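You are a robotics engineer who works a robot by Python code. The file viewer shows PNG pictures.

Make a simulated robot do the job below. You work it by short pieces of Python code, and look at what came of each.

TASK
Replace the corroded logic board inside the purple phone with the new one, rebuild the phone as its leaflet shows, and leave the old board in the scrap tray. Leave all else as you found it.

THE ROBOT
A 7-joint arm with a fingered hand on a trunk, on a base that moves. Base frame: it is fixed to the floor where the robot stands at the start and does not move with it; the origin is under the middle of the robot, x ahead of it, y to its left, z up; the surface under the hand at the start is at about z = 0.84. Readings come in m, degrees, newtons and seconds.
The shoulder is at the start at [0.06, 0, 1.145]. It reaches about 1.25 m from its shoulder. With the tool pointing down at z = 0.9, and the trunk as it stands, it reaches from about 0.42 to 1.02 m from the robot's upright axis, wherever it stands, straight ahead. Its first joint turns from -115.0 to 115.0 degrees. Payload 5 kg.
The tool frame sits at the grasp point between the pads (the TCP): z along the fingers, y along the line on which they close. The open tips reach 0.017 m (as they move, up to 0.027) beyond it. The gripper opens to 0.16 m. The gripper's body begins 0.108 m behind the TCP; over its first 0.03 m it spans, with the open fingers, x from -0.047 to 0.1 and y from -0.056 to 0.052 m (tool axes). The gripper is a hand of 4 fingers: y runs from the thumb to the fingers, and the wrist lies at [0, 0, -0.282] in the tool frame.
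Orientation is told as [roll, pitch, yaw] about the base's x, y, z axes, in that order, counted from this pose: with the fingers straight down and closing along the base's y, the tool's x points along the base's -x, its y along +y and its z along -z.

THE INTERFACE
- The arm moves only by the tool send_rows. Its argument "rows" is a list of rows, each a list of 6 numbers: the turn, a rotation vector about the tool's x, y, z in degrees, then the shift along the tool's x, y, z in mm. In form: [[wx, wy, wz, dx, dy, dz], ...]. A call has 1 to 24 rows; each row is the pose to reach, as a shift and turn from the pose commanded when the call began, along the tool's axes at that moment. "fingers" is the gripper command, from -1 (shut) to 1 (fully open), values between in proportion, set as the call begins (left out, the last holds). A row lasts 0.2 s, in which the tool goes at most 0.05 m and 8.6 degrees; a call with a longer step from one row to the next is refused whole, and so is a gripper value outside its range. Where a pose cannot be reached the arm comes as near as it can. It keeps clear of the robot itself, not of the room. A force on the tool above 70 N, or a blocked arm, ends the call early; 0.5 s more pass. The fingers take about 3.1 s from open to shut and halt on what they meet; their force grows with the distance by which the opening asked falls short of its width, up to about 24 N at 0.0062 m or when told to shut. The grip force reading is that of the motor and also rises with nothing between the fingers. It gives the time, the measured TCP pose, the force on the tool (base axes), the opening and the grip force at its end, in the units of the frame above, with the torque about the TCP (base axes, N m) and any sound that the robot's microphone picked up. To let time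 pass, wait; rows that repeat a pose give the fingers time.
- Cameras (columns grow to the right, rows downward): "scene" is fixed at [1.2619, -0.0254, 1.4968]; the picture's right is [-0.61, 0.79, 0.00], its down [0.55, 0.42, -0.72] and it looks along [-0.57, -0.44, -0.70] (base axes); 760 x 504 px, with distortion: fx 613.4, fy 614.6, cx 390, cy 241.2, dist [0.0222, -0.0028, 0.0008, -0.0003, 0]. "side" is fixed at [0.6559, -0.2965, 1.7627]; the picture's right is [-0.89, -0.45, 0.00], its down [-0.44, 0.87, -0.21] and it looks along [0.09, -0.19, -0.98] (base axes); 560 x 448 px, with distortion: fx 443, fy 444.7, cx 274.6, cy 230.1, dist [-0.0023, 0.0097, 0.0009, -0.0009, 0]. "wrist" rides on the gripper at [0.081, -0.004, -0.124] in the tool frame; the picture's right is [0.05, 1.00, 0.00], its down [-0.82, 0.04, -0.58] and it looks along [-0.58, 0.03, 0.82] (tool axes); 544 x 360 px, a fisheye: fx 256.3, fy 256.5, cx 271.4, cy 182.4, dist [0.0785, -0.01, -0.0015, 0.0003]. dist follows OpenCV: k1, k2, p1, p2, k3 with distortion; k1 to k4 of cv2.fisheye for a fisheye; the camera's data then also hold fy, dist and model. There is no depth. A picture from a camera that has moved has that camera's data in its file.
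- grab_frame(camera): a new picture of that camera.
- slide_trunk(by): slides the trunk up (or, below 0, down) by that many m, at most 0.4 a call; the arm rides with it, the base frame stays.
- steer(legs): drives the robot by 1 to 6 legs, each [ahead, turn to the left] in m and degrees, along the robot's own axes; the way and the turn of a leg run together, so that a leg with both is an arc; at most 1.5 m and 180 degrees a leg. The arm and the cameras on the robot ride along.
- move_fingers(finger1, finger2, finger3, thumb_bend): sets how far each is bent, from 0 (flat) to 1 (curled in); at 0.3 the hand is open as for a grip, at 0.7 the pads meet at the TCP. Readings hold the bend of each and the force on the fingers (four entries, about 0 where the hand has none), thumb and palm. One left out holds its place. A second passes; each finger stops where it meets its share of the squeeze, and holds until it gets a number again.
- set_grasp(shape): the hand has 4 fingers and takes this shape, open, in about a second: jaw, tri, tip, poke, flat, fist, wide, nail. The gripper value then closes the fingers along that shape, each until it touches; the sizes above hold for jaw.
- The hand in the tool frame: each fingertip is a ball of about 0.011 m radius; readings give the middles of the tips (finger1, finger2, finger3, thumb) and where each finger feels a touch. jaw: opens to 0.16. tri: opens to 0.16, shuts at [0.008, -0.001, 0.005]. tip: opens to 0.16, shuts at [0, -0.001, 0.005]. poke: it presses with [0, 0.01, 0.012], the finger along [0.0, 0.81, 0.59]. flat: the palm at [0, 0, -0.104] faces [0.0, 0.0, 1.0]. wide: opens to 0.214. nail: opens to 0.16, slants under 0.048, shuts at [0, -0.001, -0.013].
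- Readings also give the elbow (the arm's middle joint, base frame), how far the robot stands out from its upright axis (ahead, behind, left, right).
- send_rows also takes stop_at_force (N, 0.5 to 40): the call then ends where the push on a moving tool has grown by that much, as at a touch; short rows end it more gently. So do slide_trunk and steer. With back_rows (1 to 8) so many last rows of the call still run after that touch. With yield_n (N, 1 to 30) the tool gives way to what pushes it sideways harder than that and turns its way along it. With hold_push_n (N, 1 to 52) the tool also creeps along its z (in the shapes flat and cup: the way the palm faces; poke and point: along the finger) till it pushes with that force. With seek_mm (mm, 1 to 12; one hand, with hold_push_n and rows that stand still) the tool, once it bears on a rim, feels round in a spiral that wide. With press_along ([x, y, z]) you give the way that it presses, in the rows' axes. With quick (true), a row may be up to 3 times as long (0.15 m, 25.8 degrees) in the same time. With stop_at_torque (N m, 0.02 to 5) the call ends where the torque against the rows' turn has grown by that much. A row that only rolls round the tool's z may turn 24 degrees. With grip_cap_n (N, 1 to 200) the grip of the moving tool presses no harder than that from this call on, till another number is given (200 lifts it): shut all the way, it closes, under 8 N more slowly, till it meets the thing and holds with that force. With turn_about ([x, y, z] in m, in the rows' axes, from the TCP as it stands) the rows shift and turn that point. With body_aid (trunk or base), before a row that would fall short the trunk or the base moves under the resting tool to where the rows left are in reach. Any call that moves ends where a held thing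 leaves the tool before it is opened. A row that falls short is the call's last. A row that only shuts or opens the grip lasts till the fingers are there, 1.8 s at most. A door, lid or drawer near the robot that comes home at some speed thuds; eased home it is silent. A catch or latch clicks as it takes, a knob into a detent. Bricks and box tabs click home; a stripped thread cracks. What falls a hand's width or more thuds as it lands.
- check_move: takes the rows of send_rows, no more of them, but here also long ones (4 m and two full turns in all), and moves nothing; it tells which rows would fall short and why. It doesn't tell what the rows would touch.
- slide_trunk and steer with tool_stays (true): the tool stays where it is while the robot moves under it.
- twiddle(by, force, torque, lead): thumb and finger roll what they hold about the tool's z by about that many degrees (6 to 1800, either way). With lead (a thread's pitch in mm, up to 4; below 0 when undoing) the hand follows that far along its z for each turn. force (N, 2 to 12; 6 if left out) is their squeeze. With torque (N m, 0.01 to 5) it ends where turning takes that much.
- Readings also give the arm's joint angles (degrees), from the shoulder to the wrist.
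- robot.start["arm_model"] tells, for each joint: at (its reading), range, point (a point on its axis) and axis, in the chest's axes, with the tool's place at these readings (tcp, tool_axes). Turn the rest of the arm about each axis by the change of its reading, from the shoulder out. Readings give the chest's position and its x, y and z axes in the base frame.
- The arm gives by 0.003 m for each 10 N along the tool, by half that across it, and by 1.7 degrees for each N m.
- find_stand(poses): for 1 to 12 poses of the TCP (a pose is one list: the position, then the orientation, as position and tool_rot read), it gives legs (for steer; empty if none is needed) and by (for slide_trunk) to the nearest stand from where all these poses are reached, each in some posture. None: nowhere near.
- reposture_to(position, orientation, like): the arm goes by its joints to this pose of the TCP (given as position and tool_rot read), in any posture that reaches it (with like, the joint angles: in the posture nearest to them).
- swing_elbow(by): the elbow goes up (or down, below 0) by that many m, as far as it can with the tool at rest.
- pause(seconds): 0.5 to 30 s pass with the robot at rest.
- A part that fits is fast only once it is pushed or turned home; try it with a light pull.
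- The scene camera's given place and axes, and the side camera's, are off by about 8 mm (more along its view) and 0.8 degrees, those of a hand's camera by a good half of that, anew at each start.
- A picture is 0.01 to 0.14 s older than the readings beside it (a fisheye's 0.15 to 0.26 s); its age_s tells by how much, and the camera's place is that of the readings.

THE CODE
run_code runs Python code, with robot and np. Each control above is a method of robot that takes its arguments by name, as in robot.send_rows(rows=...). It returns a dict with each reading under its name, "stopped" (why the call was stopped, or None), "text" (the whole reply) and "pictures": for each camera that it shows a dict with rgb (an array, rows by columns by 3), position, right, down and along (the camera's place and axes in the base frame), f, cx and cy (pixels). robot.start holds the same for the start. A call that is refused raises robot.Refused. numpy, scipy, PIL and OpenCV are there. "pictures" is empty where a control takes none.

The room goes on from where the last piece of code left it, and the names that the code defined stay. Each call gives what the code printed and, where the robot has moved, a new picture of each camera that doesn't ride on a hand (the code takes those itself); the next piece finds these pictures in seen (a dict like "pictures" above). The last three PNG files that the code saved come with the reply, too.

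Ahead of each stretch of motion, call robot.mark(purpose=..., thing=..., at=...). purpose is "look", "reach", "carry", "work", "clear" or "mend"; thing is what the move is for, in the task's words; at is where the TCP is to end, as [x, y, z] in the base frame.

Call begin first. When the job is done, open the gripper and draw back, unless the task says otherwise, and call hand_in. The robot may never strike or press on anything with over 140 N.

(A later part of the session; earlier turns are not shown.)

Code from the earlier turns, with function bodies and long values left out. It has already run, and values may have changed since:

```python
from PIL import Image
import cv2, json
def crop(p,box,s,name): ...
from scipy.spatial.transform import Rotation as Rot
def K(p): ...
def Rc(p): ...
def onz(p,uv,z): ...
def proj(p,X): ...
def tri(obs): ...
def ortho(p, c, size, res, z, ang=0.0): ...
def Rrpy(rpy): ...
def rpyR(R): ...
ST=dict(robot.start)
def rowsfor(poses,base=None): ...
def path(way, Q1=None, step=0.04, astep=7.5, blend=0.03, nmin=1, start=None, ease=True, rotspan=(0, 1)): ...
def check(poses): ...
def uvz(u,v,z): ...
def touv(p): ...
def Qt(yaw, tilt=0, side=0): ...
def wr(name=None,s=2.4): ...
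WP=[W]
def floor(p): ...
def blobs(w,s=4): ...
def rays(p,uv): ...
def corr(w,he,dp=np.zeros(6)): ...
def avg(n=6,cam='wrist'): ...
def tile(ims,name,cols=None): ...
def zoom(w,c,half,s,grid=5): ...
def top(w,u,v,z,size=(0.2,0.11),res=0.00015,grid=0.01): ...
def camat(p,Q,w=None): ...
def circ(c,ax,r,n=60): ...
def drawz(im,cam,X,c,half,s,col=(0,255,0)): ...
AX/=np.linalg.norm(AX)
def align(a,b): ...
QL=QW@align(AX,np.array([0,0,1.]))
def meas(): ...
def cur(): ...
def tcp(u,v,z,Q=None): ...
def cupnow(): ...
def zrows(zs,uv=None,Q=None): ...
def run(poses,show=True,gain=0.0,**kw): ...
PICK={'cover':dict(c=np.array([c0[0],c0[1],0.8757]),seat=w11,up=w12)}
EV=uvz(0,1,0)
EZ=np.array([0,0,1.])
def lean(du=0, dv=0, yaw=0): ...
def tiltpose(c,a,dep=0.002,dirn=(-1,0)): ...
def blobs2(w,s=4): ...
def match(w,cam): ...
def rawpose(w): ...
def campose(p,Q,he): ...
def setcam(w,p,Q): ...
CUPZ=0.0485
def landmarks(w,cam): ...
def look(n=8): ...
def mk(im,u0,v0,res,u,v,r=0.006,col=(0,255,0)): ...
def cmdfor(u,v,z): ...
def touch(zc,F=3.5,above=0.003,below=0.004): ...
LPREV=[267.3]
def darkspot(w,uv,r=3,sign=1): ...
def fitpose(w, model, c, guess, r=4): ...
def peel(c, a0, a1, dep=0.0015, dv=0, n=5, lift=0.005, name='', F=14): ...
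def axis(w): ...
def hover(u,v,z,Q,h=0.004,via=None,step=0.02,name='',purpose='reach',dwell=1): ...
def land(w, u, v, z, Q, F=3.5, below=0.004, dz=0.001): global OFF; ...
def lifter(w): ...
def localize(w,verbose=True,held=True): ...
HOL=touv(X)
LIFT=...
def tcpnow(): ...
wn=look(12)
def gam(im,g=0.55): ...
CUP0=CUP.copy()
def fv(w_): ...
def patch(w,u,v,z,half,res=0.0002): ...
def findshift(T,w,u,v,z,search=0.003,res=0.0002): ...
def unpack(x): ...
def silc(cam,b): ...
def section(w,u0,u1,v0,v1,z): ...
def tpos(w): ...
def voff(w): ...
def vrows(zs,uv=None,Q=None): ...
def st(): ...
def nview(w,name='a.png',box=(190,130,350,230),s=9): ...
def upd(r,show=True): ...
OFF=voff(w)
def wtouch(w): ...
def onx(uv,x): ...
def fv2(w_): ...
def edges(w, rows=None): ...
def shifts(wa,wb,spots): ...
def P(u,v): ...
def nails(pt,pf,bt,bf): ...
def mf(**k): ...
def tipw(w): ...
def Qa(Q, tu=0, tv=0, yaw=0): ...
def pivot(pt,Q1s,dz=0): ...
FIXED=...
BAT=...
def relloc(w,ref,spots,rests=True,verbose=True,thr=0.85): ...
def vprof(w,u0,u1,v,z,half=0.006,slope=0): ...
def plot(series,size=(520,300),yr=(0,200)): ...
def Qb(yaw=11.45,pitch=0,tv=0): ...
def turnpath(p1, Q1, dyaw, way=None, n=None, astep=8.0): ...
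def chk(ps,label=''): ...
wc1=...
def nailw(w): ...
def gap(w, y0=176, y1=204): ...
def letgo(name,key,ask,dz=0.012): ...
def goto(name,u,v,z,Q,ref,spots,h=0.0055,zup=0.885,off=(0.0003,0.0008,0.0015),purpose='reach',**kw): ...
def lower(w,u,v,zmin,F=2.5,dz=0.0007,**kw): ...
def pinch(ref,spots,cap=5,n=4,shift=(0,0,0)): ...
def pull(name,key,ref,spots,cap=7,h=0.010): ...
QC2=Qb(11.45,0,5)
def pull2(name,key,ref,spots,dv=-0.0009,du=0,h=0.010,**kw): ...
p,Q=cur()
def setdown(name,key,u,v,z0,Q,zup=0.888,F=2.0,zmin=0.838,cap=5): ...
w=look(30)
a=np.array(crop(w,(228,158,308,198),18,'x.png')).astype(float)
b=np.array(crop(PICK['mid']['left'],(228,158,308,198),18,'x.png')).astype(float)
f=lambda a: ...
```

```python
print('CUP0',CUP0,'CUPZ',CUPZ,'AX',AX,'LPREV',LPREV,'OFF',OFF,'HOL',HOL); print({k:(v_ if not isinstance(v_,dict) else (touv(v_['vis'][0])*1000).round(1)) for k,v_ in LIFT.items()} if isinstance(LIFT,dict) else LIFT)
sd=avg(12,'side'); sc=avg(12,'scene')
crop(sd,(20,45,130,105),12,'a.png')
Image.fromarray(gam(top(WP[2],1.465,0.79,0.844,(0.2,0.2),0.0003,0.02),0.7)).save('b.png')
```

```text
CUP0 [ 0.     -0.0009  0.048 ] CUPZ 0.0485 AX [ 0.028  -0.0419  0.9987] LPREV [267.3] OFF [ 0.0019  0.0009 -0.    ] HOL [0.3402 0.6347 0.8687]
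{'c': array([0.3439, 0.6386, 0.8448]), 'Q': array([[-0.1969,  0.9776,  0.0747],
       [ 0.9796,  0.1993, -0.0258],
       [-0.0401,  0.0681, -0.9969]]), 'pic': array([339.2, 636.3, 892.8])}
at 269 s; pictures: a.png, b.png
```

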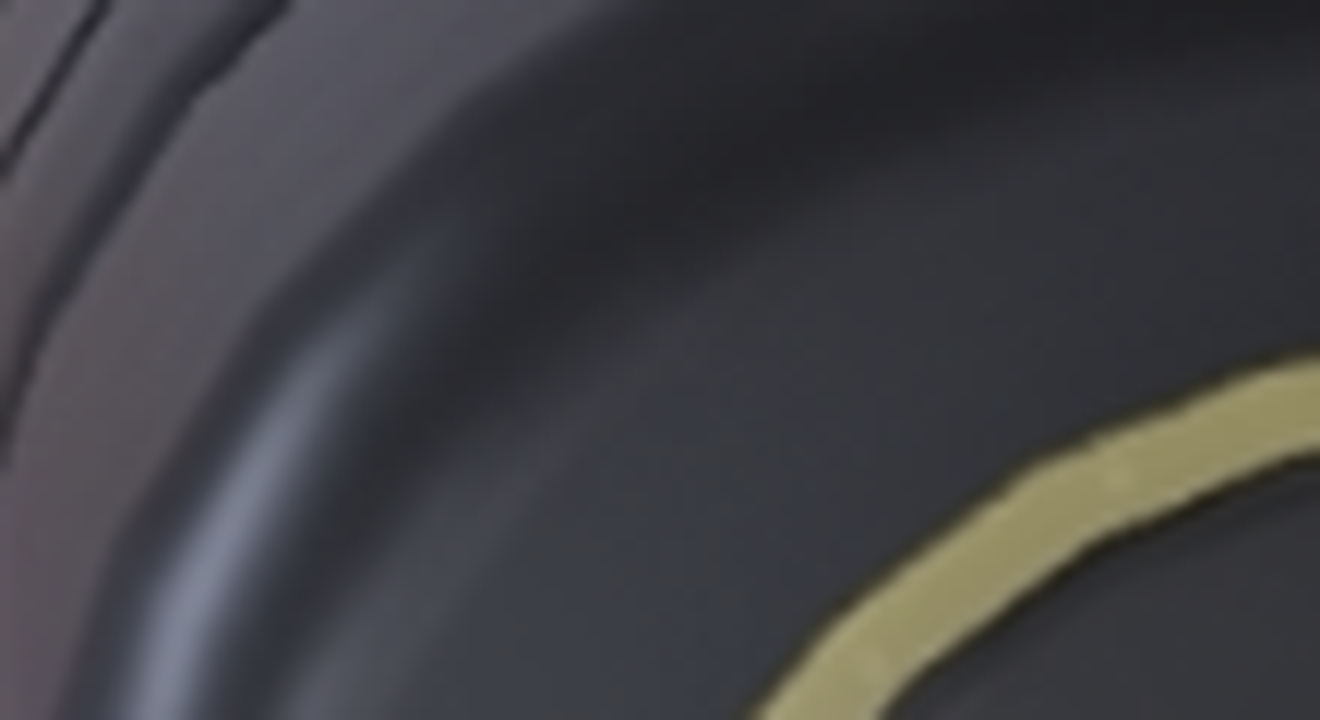

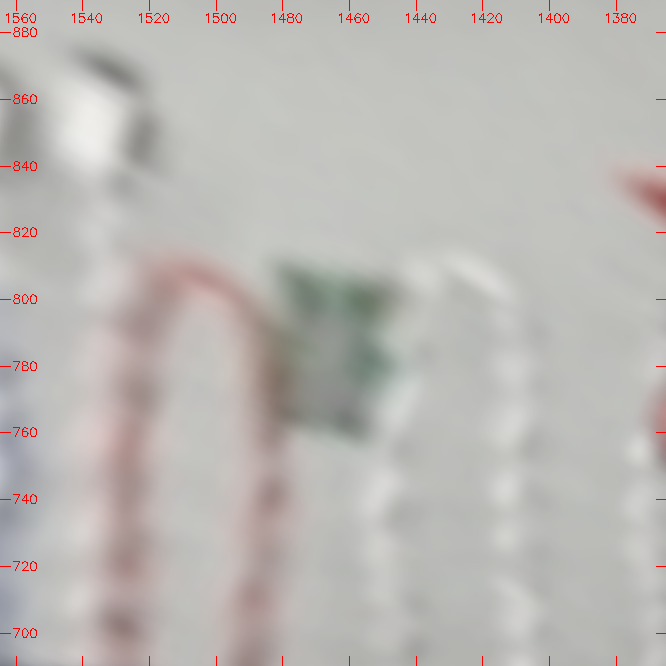

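```python
QY=Qt(101.45)
robot.mark(purpose='reach',thing='suction lifter',at=list(uvz(0.3405,0.635,0.892)))
ps=turnpath(uvz(0.385,0.590,0.925),Qt(56.45),45,way=[uvz(0.438,0.526,0.895)]); run(ps)
upd(robot.set_grasp(shape='tip'))
ps=turnpath(uvz(0.339,0.634,0.922),QY,45,way=[uvz(0.345,0.63,0.93)],n=11); run(ps+ps[-1:]*2,fingers=fv(0.030)); st(); print(ST['joint angles'])
w=look(10); print(tpos(w)*1000); wl0=w
nview(w,'a.png',(190,90,350,230),7)
Image.fromarray(gam(w['rgb'].astype(np.uint8),0.7)).resize((1088,720),Image.LANCZOS).save('b.png')
```

```text
t 271.1 cup [385.3 589.3 924.7] rot [0.0, -0.3, 56.4] Fuv [0.6 0.7 0.4] T [0.02, -0.02, -0.01] w 0.0057 stop None
   meas-cmd [ 0.3 -0.7 -0.3]
t 272.0 cup [385.4 589.6 924.5] rot [0.0, -0.2, 56.1] Fuv [ 0.7 -0.2  0.4] T [0.01, -0.01, -0.04] w 0.1589 stop None
t 275.0 cup [339.3 634.5 921. ] rot [-0.2, 0.1, 101.5] Fuv [ 0.2 -1.1  0.1] T [0.0, -0.02, -0.04] w 0.0306 stop None
   >> mean force: [-0.09, -0.41, -0.04]
   meas-cmd [ 0.3  0.5 -1. ]
   tips [-0.0002, 0.0216, 0.005] [0.0006, -0.0274, 0.0028] touch None ff [0.0, 0.1, 0.0, 0.1, 0.1, 0.0] 0.1 bend [0.01, 0.65, 0.02, 0.62] idle [0.0297, 0.1251, -0.015]
[68.9, 56.9, -33.3, 90.8, 40.9, 45.0, 15.8]
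  loc n=7+0 rms 0.66 cmd [339. 634. 922.] vis-cmd [-0.03  1.92 -1.98] [-0.1  -0.19  0.1 ]
[338.9721 635.9169 920.017 ]
at 275 s; pictures: scene, side, a.png, b.png
```

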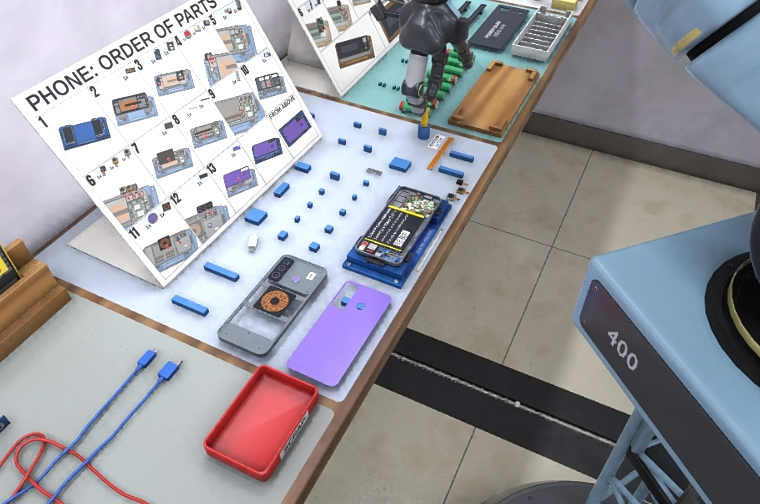

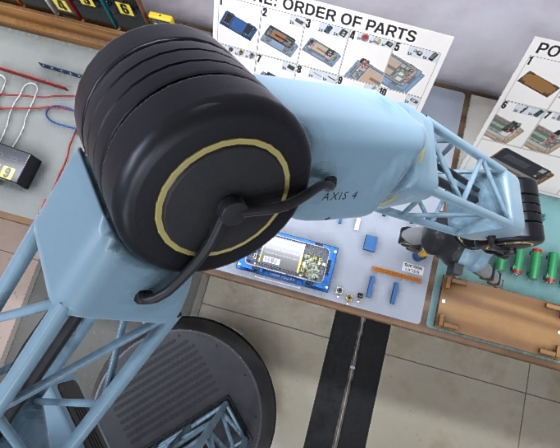

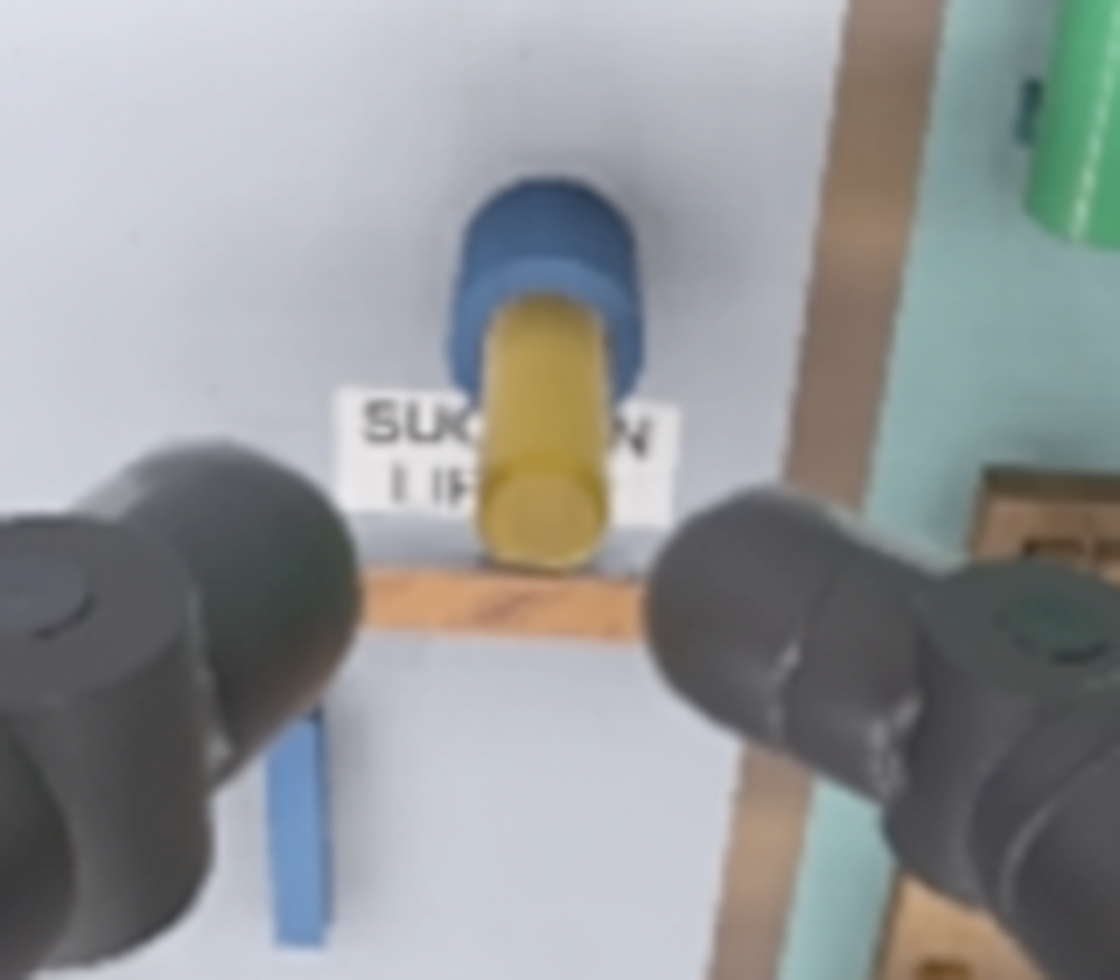

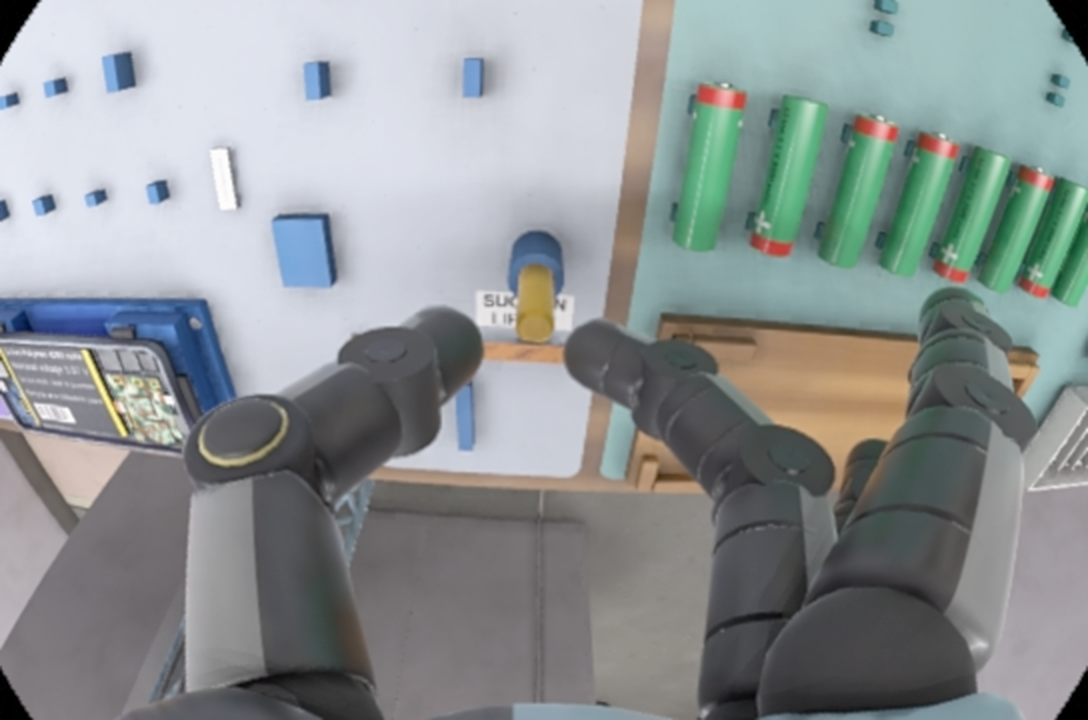

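```python
names=['run','path','turnpath','chk','cur','tcpnow','vrows','pivot','fv','mf','st','look','relloc','tpos','voff','tipw','nailw','wtouch','nview','top','crop','gam','avg','proj','onz','onx','tri','patch','findshift','shifts','vprof','darkspot','fitpose','Qt','Qa','Qb','goto','lower','pinch','pull','pull2','setdown','letgo','lifter','axis','lean','tcp','cupnow','zrows','hover','land','cmdfor','peel','uvz','touv']
print(LIFT if 'LIFT' in globals() else None, HOL)
print(ST['fingertips'],tpos(wl0),voff(wl0))
crop(wl0,(0,0,544,360),2.5,'a.png')
nview(wl0,'b.png',(200,110,340,230),8)
sc_=robot.grab_frame(camera='side')['pictures']['side']; crop(sc_,(0,0,560,448),2.5,'c.png')
```

```text
{'c': array([0.3439, 0.6386, 0.8448]), 'Q': array([[-0.1969,  0.9776,  0.0747],
       [ 0.9796,  0.1993, -0.0258],
       [-0.0401,  0.0681, -0.9969]]), 'pic': {'position': array([ 0.4312, -0.4706,  1.0153]), 'right': array([0.9662, 0.251 , 0.0587]), 'down': array([ 0.1653, -0.7781,  0.606 ]), 'along': array([ 0.1978, -0.5759, -0.7933]), 'f': 256.3, 'cx': 271.4, 'cy': 182.4, 'fy': 256.5, 'dist': array([ 0.0785, -0.01  , -0.0015,  0.0003]), 'model': 'fisheye', 'age_s': 0.203, 'rgb': array([[[0, 0, 0],
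        [0, 0, 0],
        [0, 0, 0],
        ...,
        [0, 0, 0],
        [0, 0, 0],
        [0, 0, 0]],

       [[0, 0, 0],
        [0, 0, 0],
        [0, 0, 0],
        ...,
        [0, 0, 0],
        [0, 0, 1],
        [0, 0, 1]],

       [[0, 0, 0],
        [0, 0, 0],
        [0, 0, 0],
        ...,
        [1, 0, 0],
        [0, 0, 0],
        [0, 0, 0]],

       ...,

       [[0, 0, 0],
        [0, 0, 0],
        [0, 0, 0],
        ...,
        [0, 0, 0],
        [0, 0, 0],
        [0, 0, 0]],

       [[0, 0, 0],
        [0, 0, 0],
        [0, 0, 0],
        ...,
        [0, 0, 0],
        [0, 0, 0],
        [0, 0, 0]],

       [[1, 0, 1],
        [1, 1, 0],
        [0, 0, 0],
        ...,
        [0, 0, 0],
        [0, 0, 0],
        [0, 0, 0]]], shape=(360, 544, 3), dtype=uint8), 'tcp': (array([ 0.4611, -0.5562,  0.8927]), array([[-0.1969,  0.9776,  0.0747],
       [ 0.9796,  0.1993, -0.0258],
       [-0.0401,  0.0681, -0.9969]])), 'raw': {'position': array([ 0.4304, -0.4735,  1.0127]), 'right': array([0.9681, 0.2441, 0.0577]), 'down': array([ 0.1599, -0.7775,  0.6081]), 'along': array([ 0.1934, -0.5795, -0.7917])}, 'vis': (array([ 0.4588, -0.5563,  0.8928]), array([[-0.1926,  0.979 ,  0.0675],
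       [ 0.9806,  0.1945, -0.0232],
       [-0.0359,  0.0618, -0.9974]])), 'off': array([-0.0024, -0.0004,  0.0001]), 'cmd': array([0.3416, 0.6367, 0.8927]), 'L': array([267.854 , 144.8185, 271.5436, 195.1875]), 'cupt': array([-0.0017, -0.001 ,  0.0485]), 'cup': array([0.3416, 0.6397, 0.8445])}} [0.3402 0.6347 0.8687]
[[0.0297, 0.1251, -0.015], [-0.0002, 0.0216, 0.005], [-0.0304, 0.1241, -0.015], [0.0006, -0.0274, 0.0028]] [0.339  0.6359 0.92  ] [-0.      0.0019 -0.002 ]
at 275 s; pictures: a.png, b.png, c.png
```

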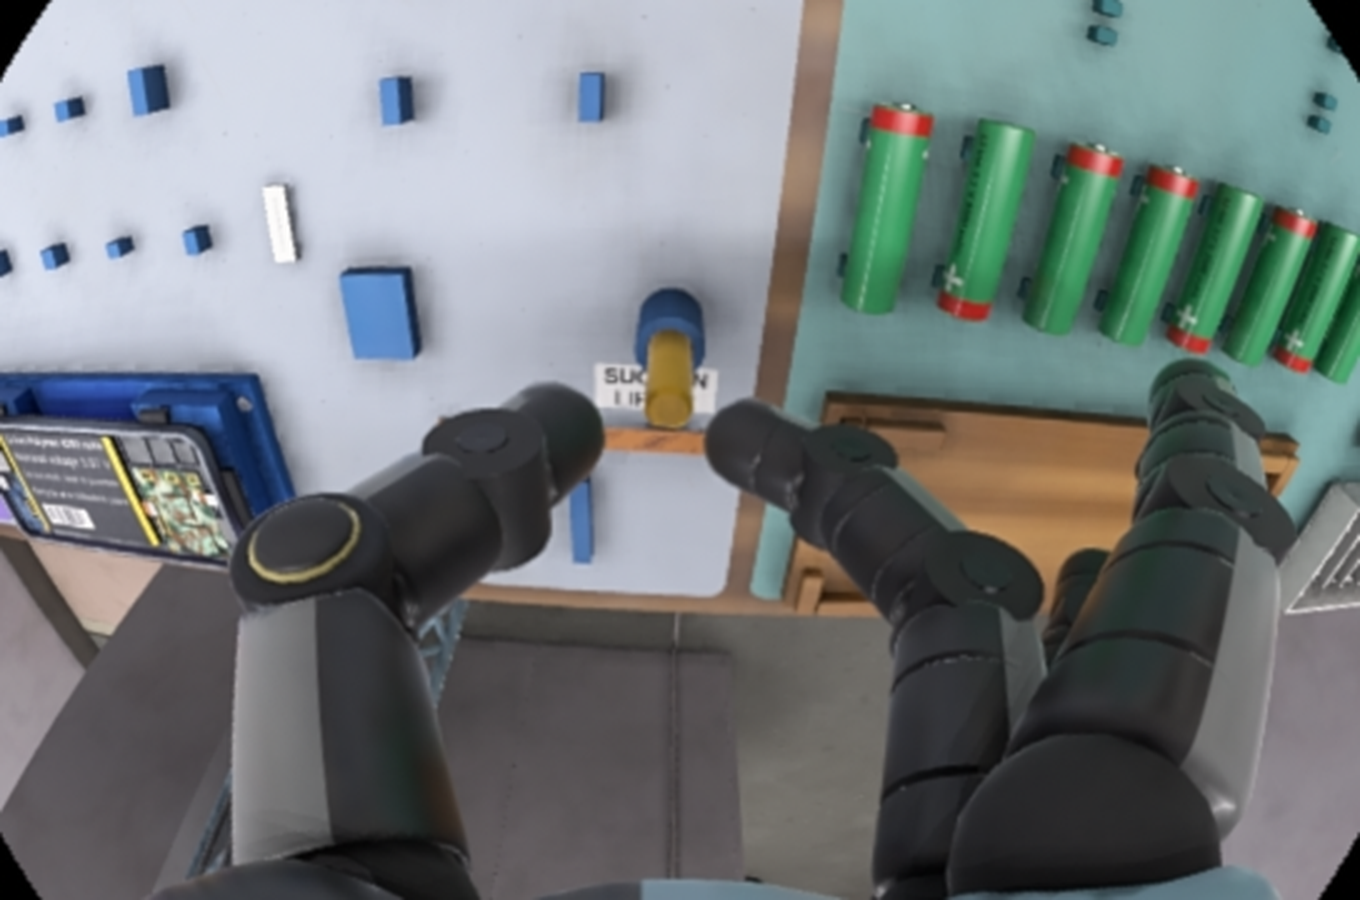

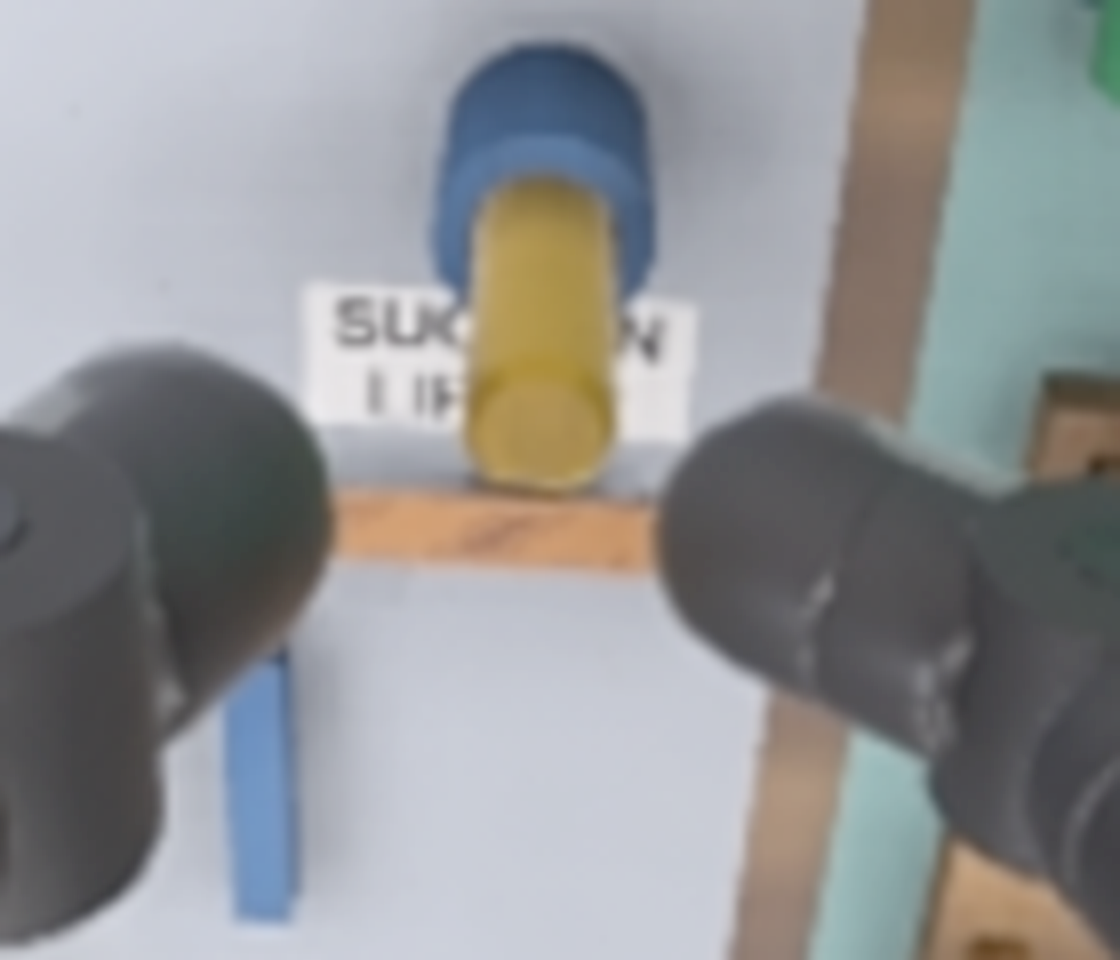

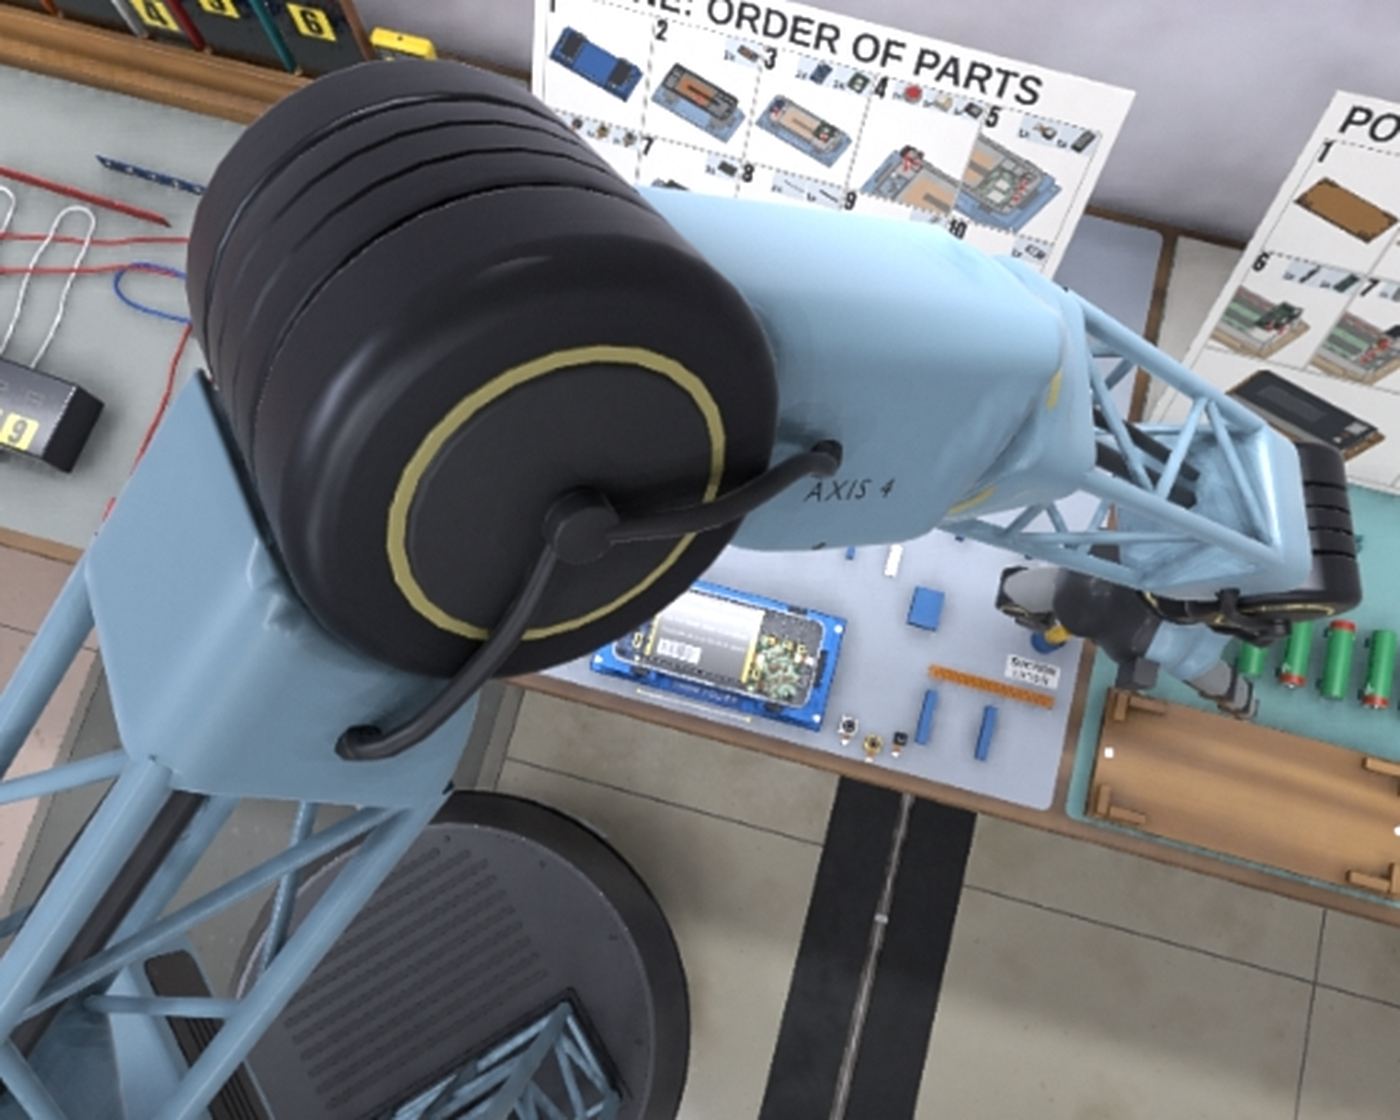

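```python
print(touv(onz(wl0,(267.7,164.3),0.901)[0])*1000, touv(onz(wl0,(267.7,164.3),0.900)[0])*1000)
print(touv(onz(wl0,(268.3,140.5),0.8687)[0])*1000)
im=gam(crop(wl0,(245,110,295,180),16,'a.png'),0.8)
im=np.ascontiguousarray(im)
for (z,r_,col) in [(0.901,0.005,(255,0,0)),(0.8687,0.0092,(0,255,0)),(0.8687,0.005,(0,255,0)),(0.842,0.0092,(0,255,255))]:
    t=np.linspace(0,2*np.pi,40); X=np.array([uvz(0.3403+r_*np.cos(a),0.6348+r_*np.sin(a),z) for a in t]); q=proj(wl0,X)
    for x,y in q: cv2.circle(im,(int((x+.5-245)*16),int((y+.5-110)*16)),2,col,-1)
Image.fromarray(im).save('a.png')
print(ST['joints'] if 'joints' in ST else ST.keys())
```

```text
[339.2267 633.4809 901.    ] [339.2113 632.8814 900.    ]
[339.3816 635.3277 868.7   ]
dict_keys(['stopped', 'text', 'clock', 'position', 'tool_rot', 'force', 'ft_torque', 'width', 'finger_force', 'shape', 'bend', 'finger forces', 'fingertips', 'joint angles', 'elbow', 'trunk travel left (down, up)', 'robot x, y, heading', 'stands out', 'chest position', 'chest axes', 'pictures', 'arm_model', "joints allow a turn about the tool's z of", 'out of reach, approached as far as the arm can', 'stops so far', 'stopped in leg 2', 'mean force', 'touch', 'stopped in row 7', 'heard', 'stopped in row 4', 'stopped in row 6', 'stopped in row 14', 'stopped in row 11', 'stopped in row 9', 'stopped in row 8', 'stopped in row 3', 'stopped in row 13', 'stopped in row 10'])
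at 275 s; pictures: a.png
```

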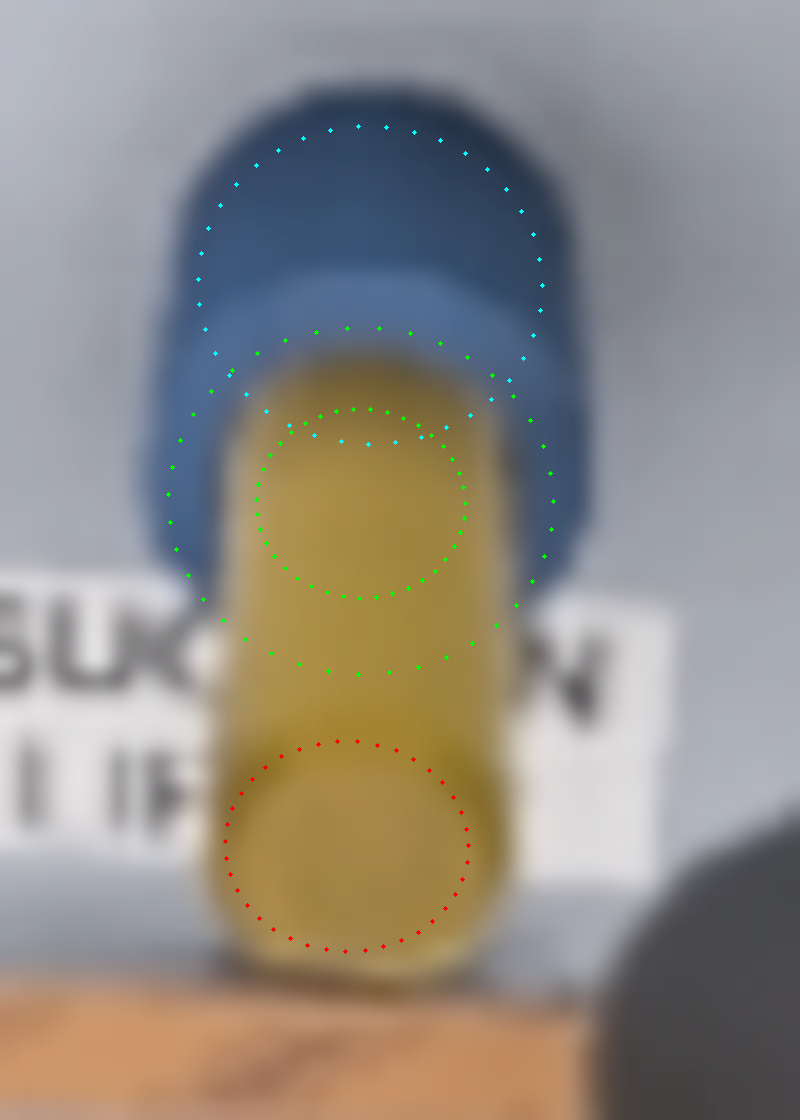

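```python
c=tcpnow(); print(c)
robot.mark(purpose='reach',thing='suction lifter',at=list(uvz(0.3388,0.6355,0.892)))
g=(c[0]-0.0002,c[1]-0.0004)
run(path([uvz(g[0],g[1],0.8935)],QY,step=0.012,nmin=3))
run([cur()]*3,fingers=-1,grip_cap_n=16); st()
HELD=True; CUP=CUP0.copy()
wl1=look(8); print(axis(wl1)); tipw(wl1)
nview(wl1,'a.png',(200,110,340,230),8)
```

```text
[0.339 0.634 0.922]
t 276.3 cup [338.5 634.6 892.5] rot [-0.2, 0.1, 101.5] Fuv [0.1 0.6 0.7] T [0.02, 0.01, 0.0] w 0.0304 stop None
   meas-cmd [-0.3  1.  -1. ]
t 278.4 cup [338.5 634.8 892.3] rot [-0.2, 0.1, 101.5] Fuv [-0.8 -1.  -0.1] T [-0.01, 0.0, -0.03] w 0.0092 stop None
   >> mean force: [-0.04, 0.13, 0.07]
   meas-cmd [-0.3  1.2 -1.2]
   tips [-0.0005, 0.0137, 0.0059] [-0.0004, -0.0158, 0.0032] touch [None, [0.0007, 0.0061, 0.0067], None, [0.0013, -0.0074, 0.0046]] ff [0.1, 14.7, 0.1, 0.0, 14.5, 0.0] 16.6 bend [0.19, 0.69, 0.17, 0.67] idle [0.0294, 0.1043, 0.0003]
  loc n=5+0 rms 0.73 cmd [339.7 633.6 845.5] vis-cmd [ 0.35  1.8  -1.2 ] [-0.12 -0.14  0.02] cup [340.8 631.  843.8] L [266.8 147.7 265.5 198.4]
(array([-0.57,  0.69]), array([-0.0035, -0.0012, -0.009 ]), array([-0.0145, -0.0079,  0.9999]))
    ball centres: finger [325.4 634.8 886.4] thumb [354.9 634.9 889.1]
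    contact [333.  636.  885.6]
    contact [346.5 636.6 887.7]
at 278 s; pictures: scene, side, a.png
```

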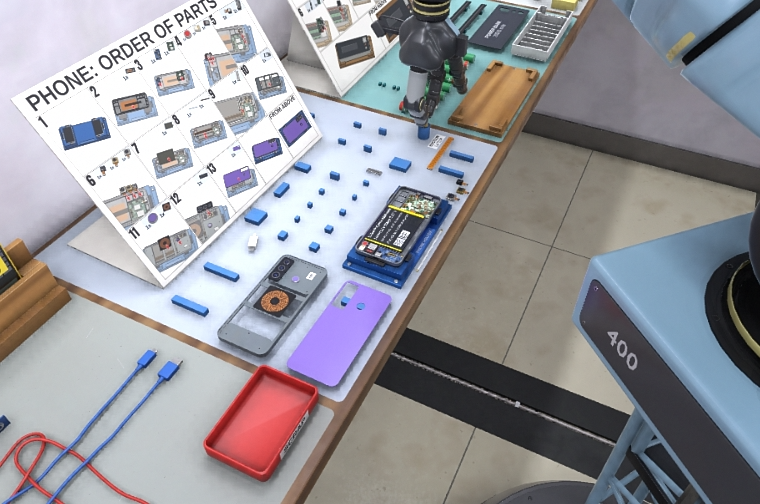

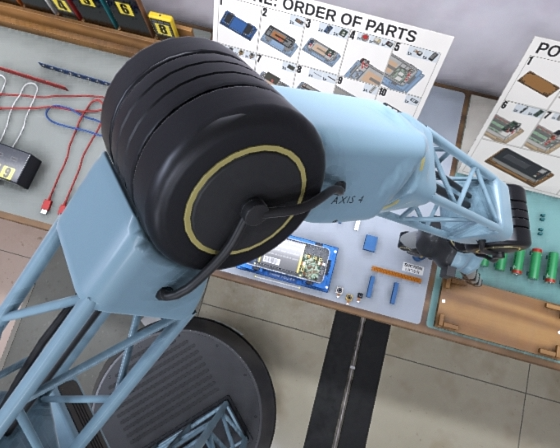

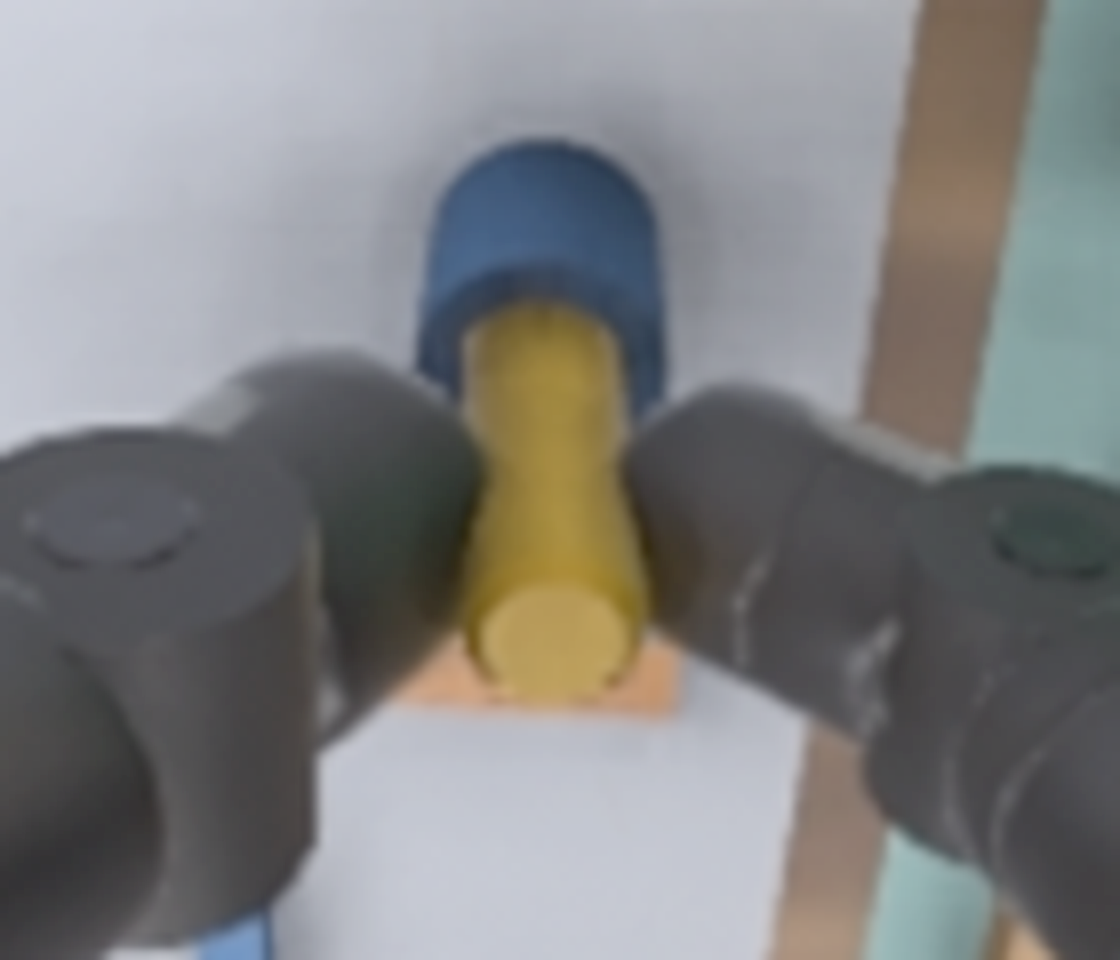

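```python
QL_old=QL.copy(); QL=QY.copy(); CUP=np.array([0.0,-0.001,0.0485])
c=cupnow(); print(c)
OFF=np.array([0.0005,0.001,0.0])
robot.mark(purpose='carry',thing='suction lifter',at=list(tcp(c[0],c[1],0.876)))
run(zrows([c[2]+0.003,c[2]+0.009,c[2]+0.017,c[2]+0.026]))
w=hover(0.6148,0.5634,0.8711,QL,h=0.005,via=[(c[0],c[1],0.888),(0.58,0.572,0.888)],step=0.035,name='battery')
wb0=w; print(axis(w)); st()
crop(w,(0,0,544,360),2.5,'a.png')
nview(w,'b.png',(200,110,340,230),8)
```

```text
[0.3398 0.6336 0.845 ]
t 279.6 cup [340.8 632.6 870.9] rot [-0.2, 0.2, 101.5] Fuv [ 0.9  0.7 -1.2] T [0.02, -0.02, 0.02] w 0.0092 stop None
   meas-cmd [ 0.8 -1.2 -0.1]
t 282.9 cup [614.3 563.4 875.3] rot [-0.2, 0.1, 101.5] Fuv [-0.5  0.3  0.2] T [0.03, 0.0, 0.03] w 0.0092 stop None
   meas-cmd [-0.1  0.9 -0.8]
  loc n=2+0 rms 0.23 cmd [614.3 562.4 876.1] vis-cmd [-0.7   0.9  -0.64] [-0.05 -0.23  0.03] cup [614.9 563.9 875.5] L [266.3 141.8 269.2 197.1]
(array([-3.36, -3.12]), array([-0.0024,  0.0008, -0.009 ]), array([ 0.0528, -0.0548,  0.9971]))
   tips [-0.0005, 0.0137, 0.0059] [-0.0004, -0.0158, 0.0032] touch [None, [-0.0005, 0.0055, 0.0058], None, [0.001, -0.0074, 0.0043]] ff [0.0, 14.5, 0.1, 0.0, 14.4, 0.0] 15.9 bend [0.27, 0.69, 0.17, 0.67] idle [0.0297, 0.0941, 0.0053]
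at 283 s; pictures: scene, side, a.png, b.png
```

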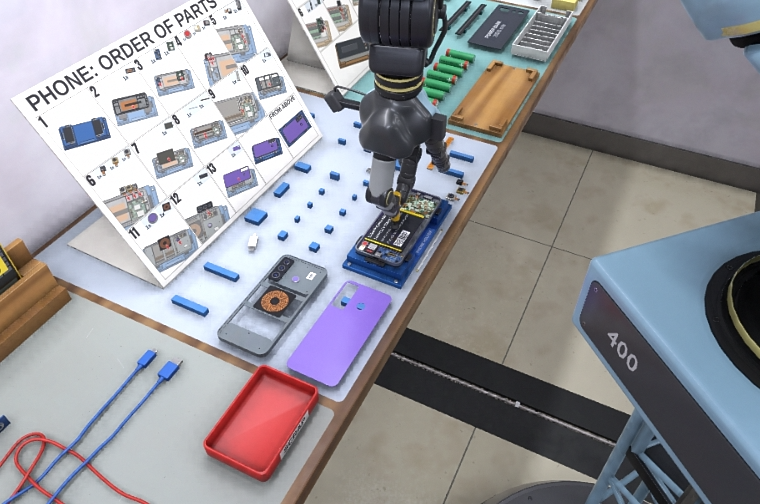

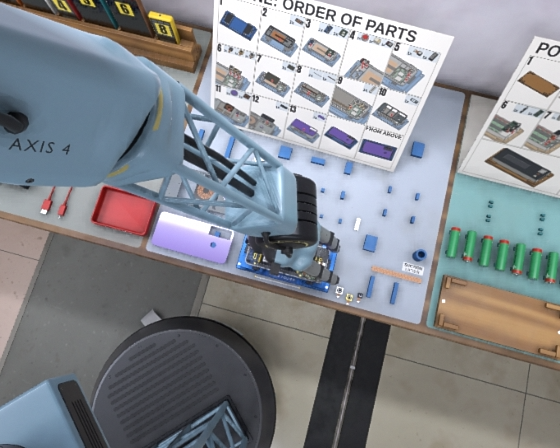

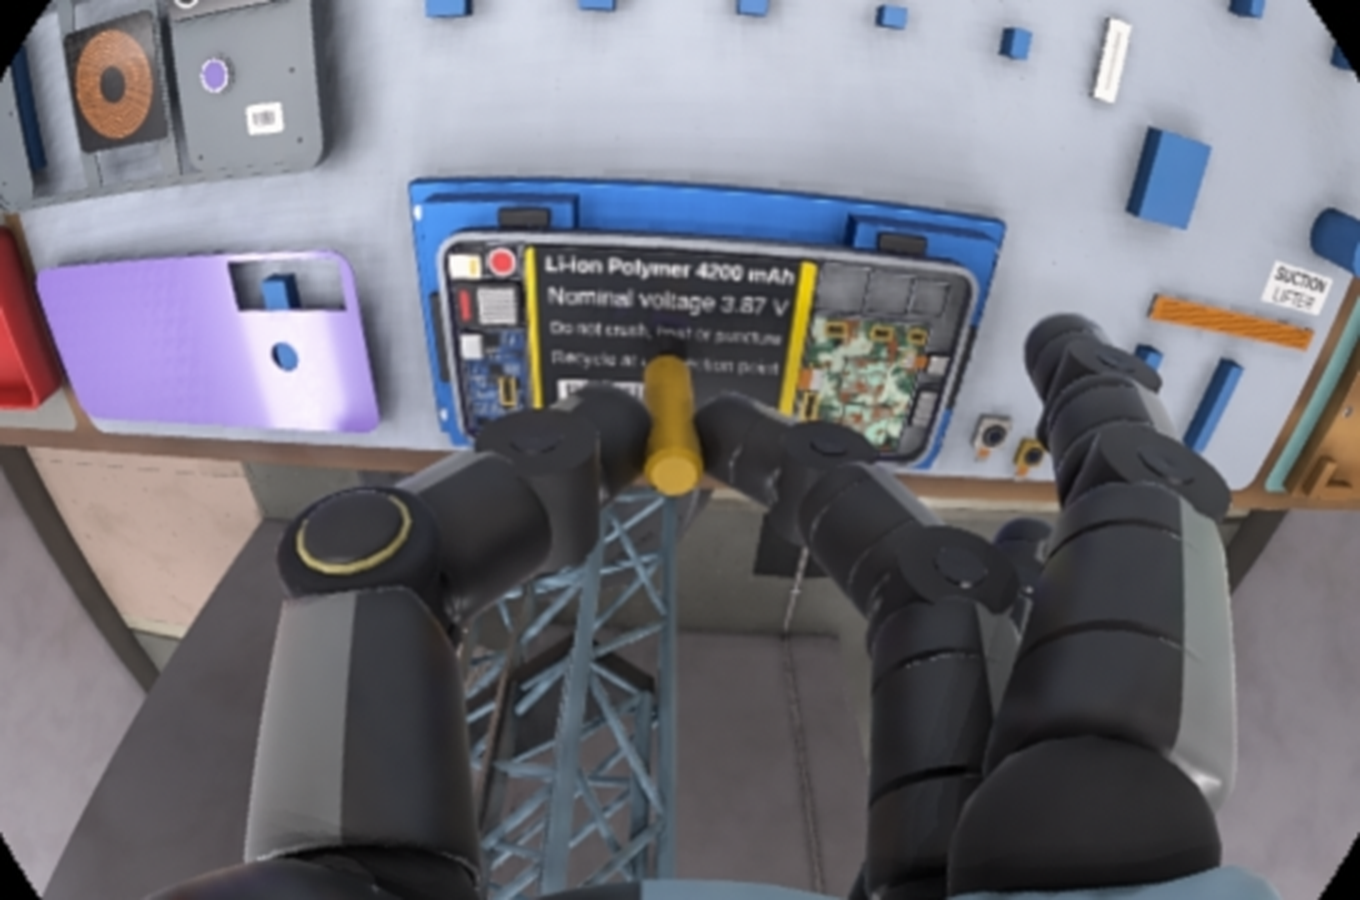

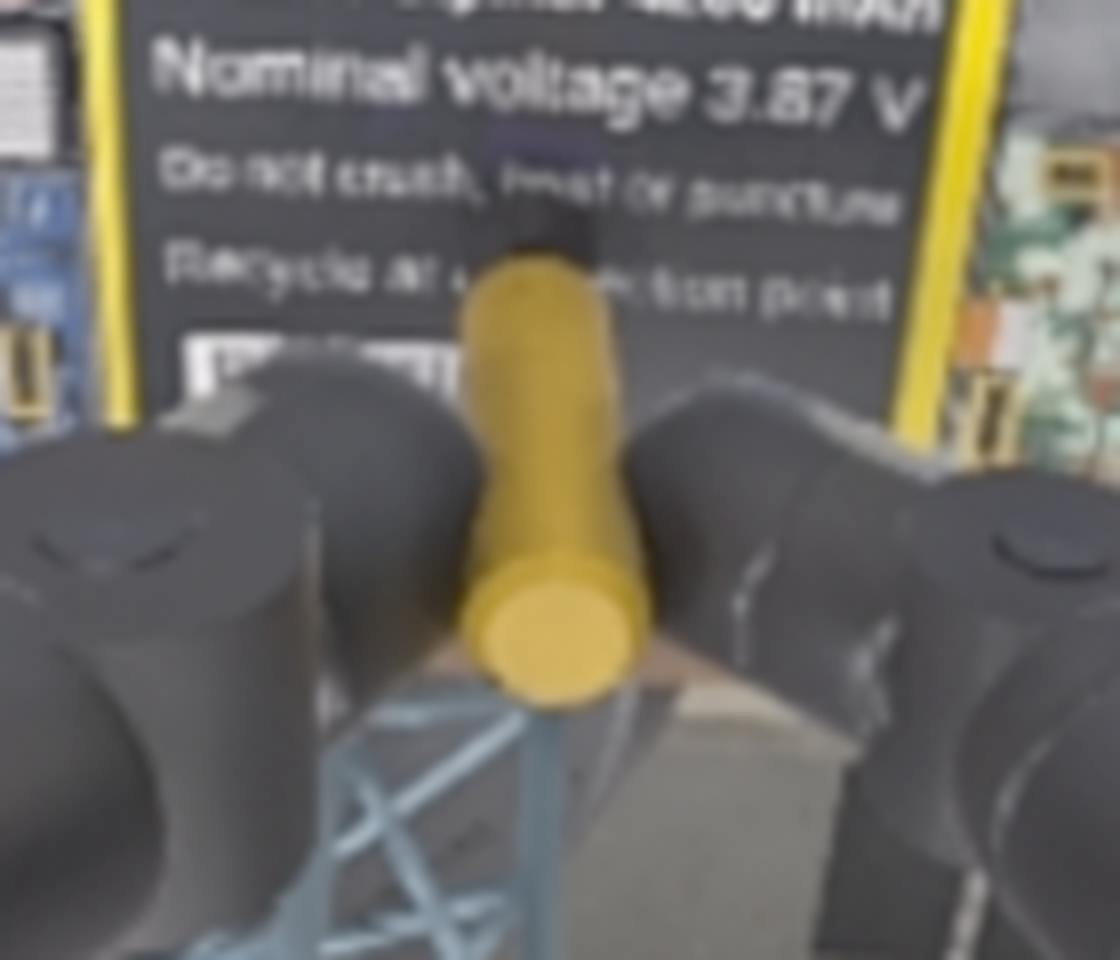

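```python
relloc(wb0,wn,FIXED+BAT)
def relift(w,k=1.0):
    # take the lifter's place in the hand from this picture; QL holds it upright
    global CUP,QL
    _,A,a=axis(w); CUP=w['cupt'].copy(); a=np.array([a[0]*k,a[1],a[2]]); a/=np.linalg.norm(a)
    Q0=QY; n=Q0@a; rv=np.cross(n,-EZ); QL=Rot.from_rotvec(rv/np.linalg.norm(rv)*np.arcsin(np.linalg.norm(rv))).as_matrix()@Q0
    upcup(w)
def upcup(w):
    pv,Qv=w['vis']; pc,Qc=w['tcp']; w['cup']=touv(pv+Qv@w['cupt']); w['cmd']=touv(pc+Qc@CUP); print('   cup',(w['cup']*1000).round(2),'cmd',(w['cmd']*1000).round(2))
relift(wb0,0.7); print(CUP,QL)
r=land(wb0,0.6148,0.5634,0.8711,QL,F=3.5); st()
w=look(8); relloc(w,wb0,FIXED+BAT); upcup(w); print(axis(w)); PICK['battery']=dict(hover=wb0,seat=w,cmd=cur(),Q=QL.copy(),CUP=CUP.copy())
nview(w,'b.png',(150,70,400,210),6)
```

```text
rel n=0+9 rms 1.16 tcp [612.39 563.12 923.45] vis-cmd [-0.91  0.72 -1.15] [-0.08 -0.3  -0.12]
   cup [614.95 563.84 874.97] cmd [615.63 563.   876.1 ]
[ 0.0006 -0.0023  0.0485] [[ 0.1974 -0.9784 -0.0611]
 [-0.9796 -0.1992  0.0254]
 [-0.037   0.0549 -0.9978]]
t 284.7 cup [615.6 563.  872.2] rot [2.9, -2.1, 101.3] Fuv [-0.6 -0.3  0.7] T [-0.02, 0.0, 0.01] w 0.0091 stop stopped in row 6: the force on the tool changed by as much as was asked; the commanded pose now lies on the row's line, as far along as the tool got
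   >> stopped in row 6: the force on the tool changed by as much as was asked; the commanded pose now lies on the row's line, as far along as the tool got
   tips [-0.0005, 0.0137, 0.0059] [-0.0004, -0.0158, 0.0032] touch [None, [0.0004, 0.0054, 0.006], None, [0.0017, -0.0075, 0.0035]] ff [0.1, 15.6, 0.0, 0.1, 15.2, 0.0] 15.7 bend [0.27, 0.69, 0.17, 0.67] idle [0.0297, 0.0941, 0.0053]
  loc n=3+0 rms 0.81 cmd [615.5 562.6 872.2] vis-cmd [0.73 1.39 0.29] [ 0.   -0.13 -0.17] cup [615.6 563.7 872.5] L [267.  142.1 269.3 197.6]
  rel n=2+17 rms 2.11 tcp [615.82 564.99 920.81] vis-cmd [0.   1.23 0.11] [-0.08 -0.44 -0.31]
   cup [615.27 563.71 872.29] cmd [615.48 562.56 872.16]
(array([ 0.08, -1.2 ]), array([-0.0028,  0.0009, -0.009 ]), array([ 0.0552, -0.0463,  0.9974]))
at 285 s; pictures: scene, side, b.png
```

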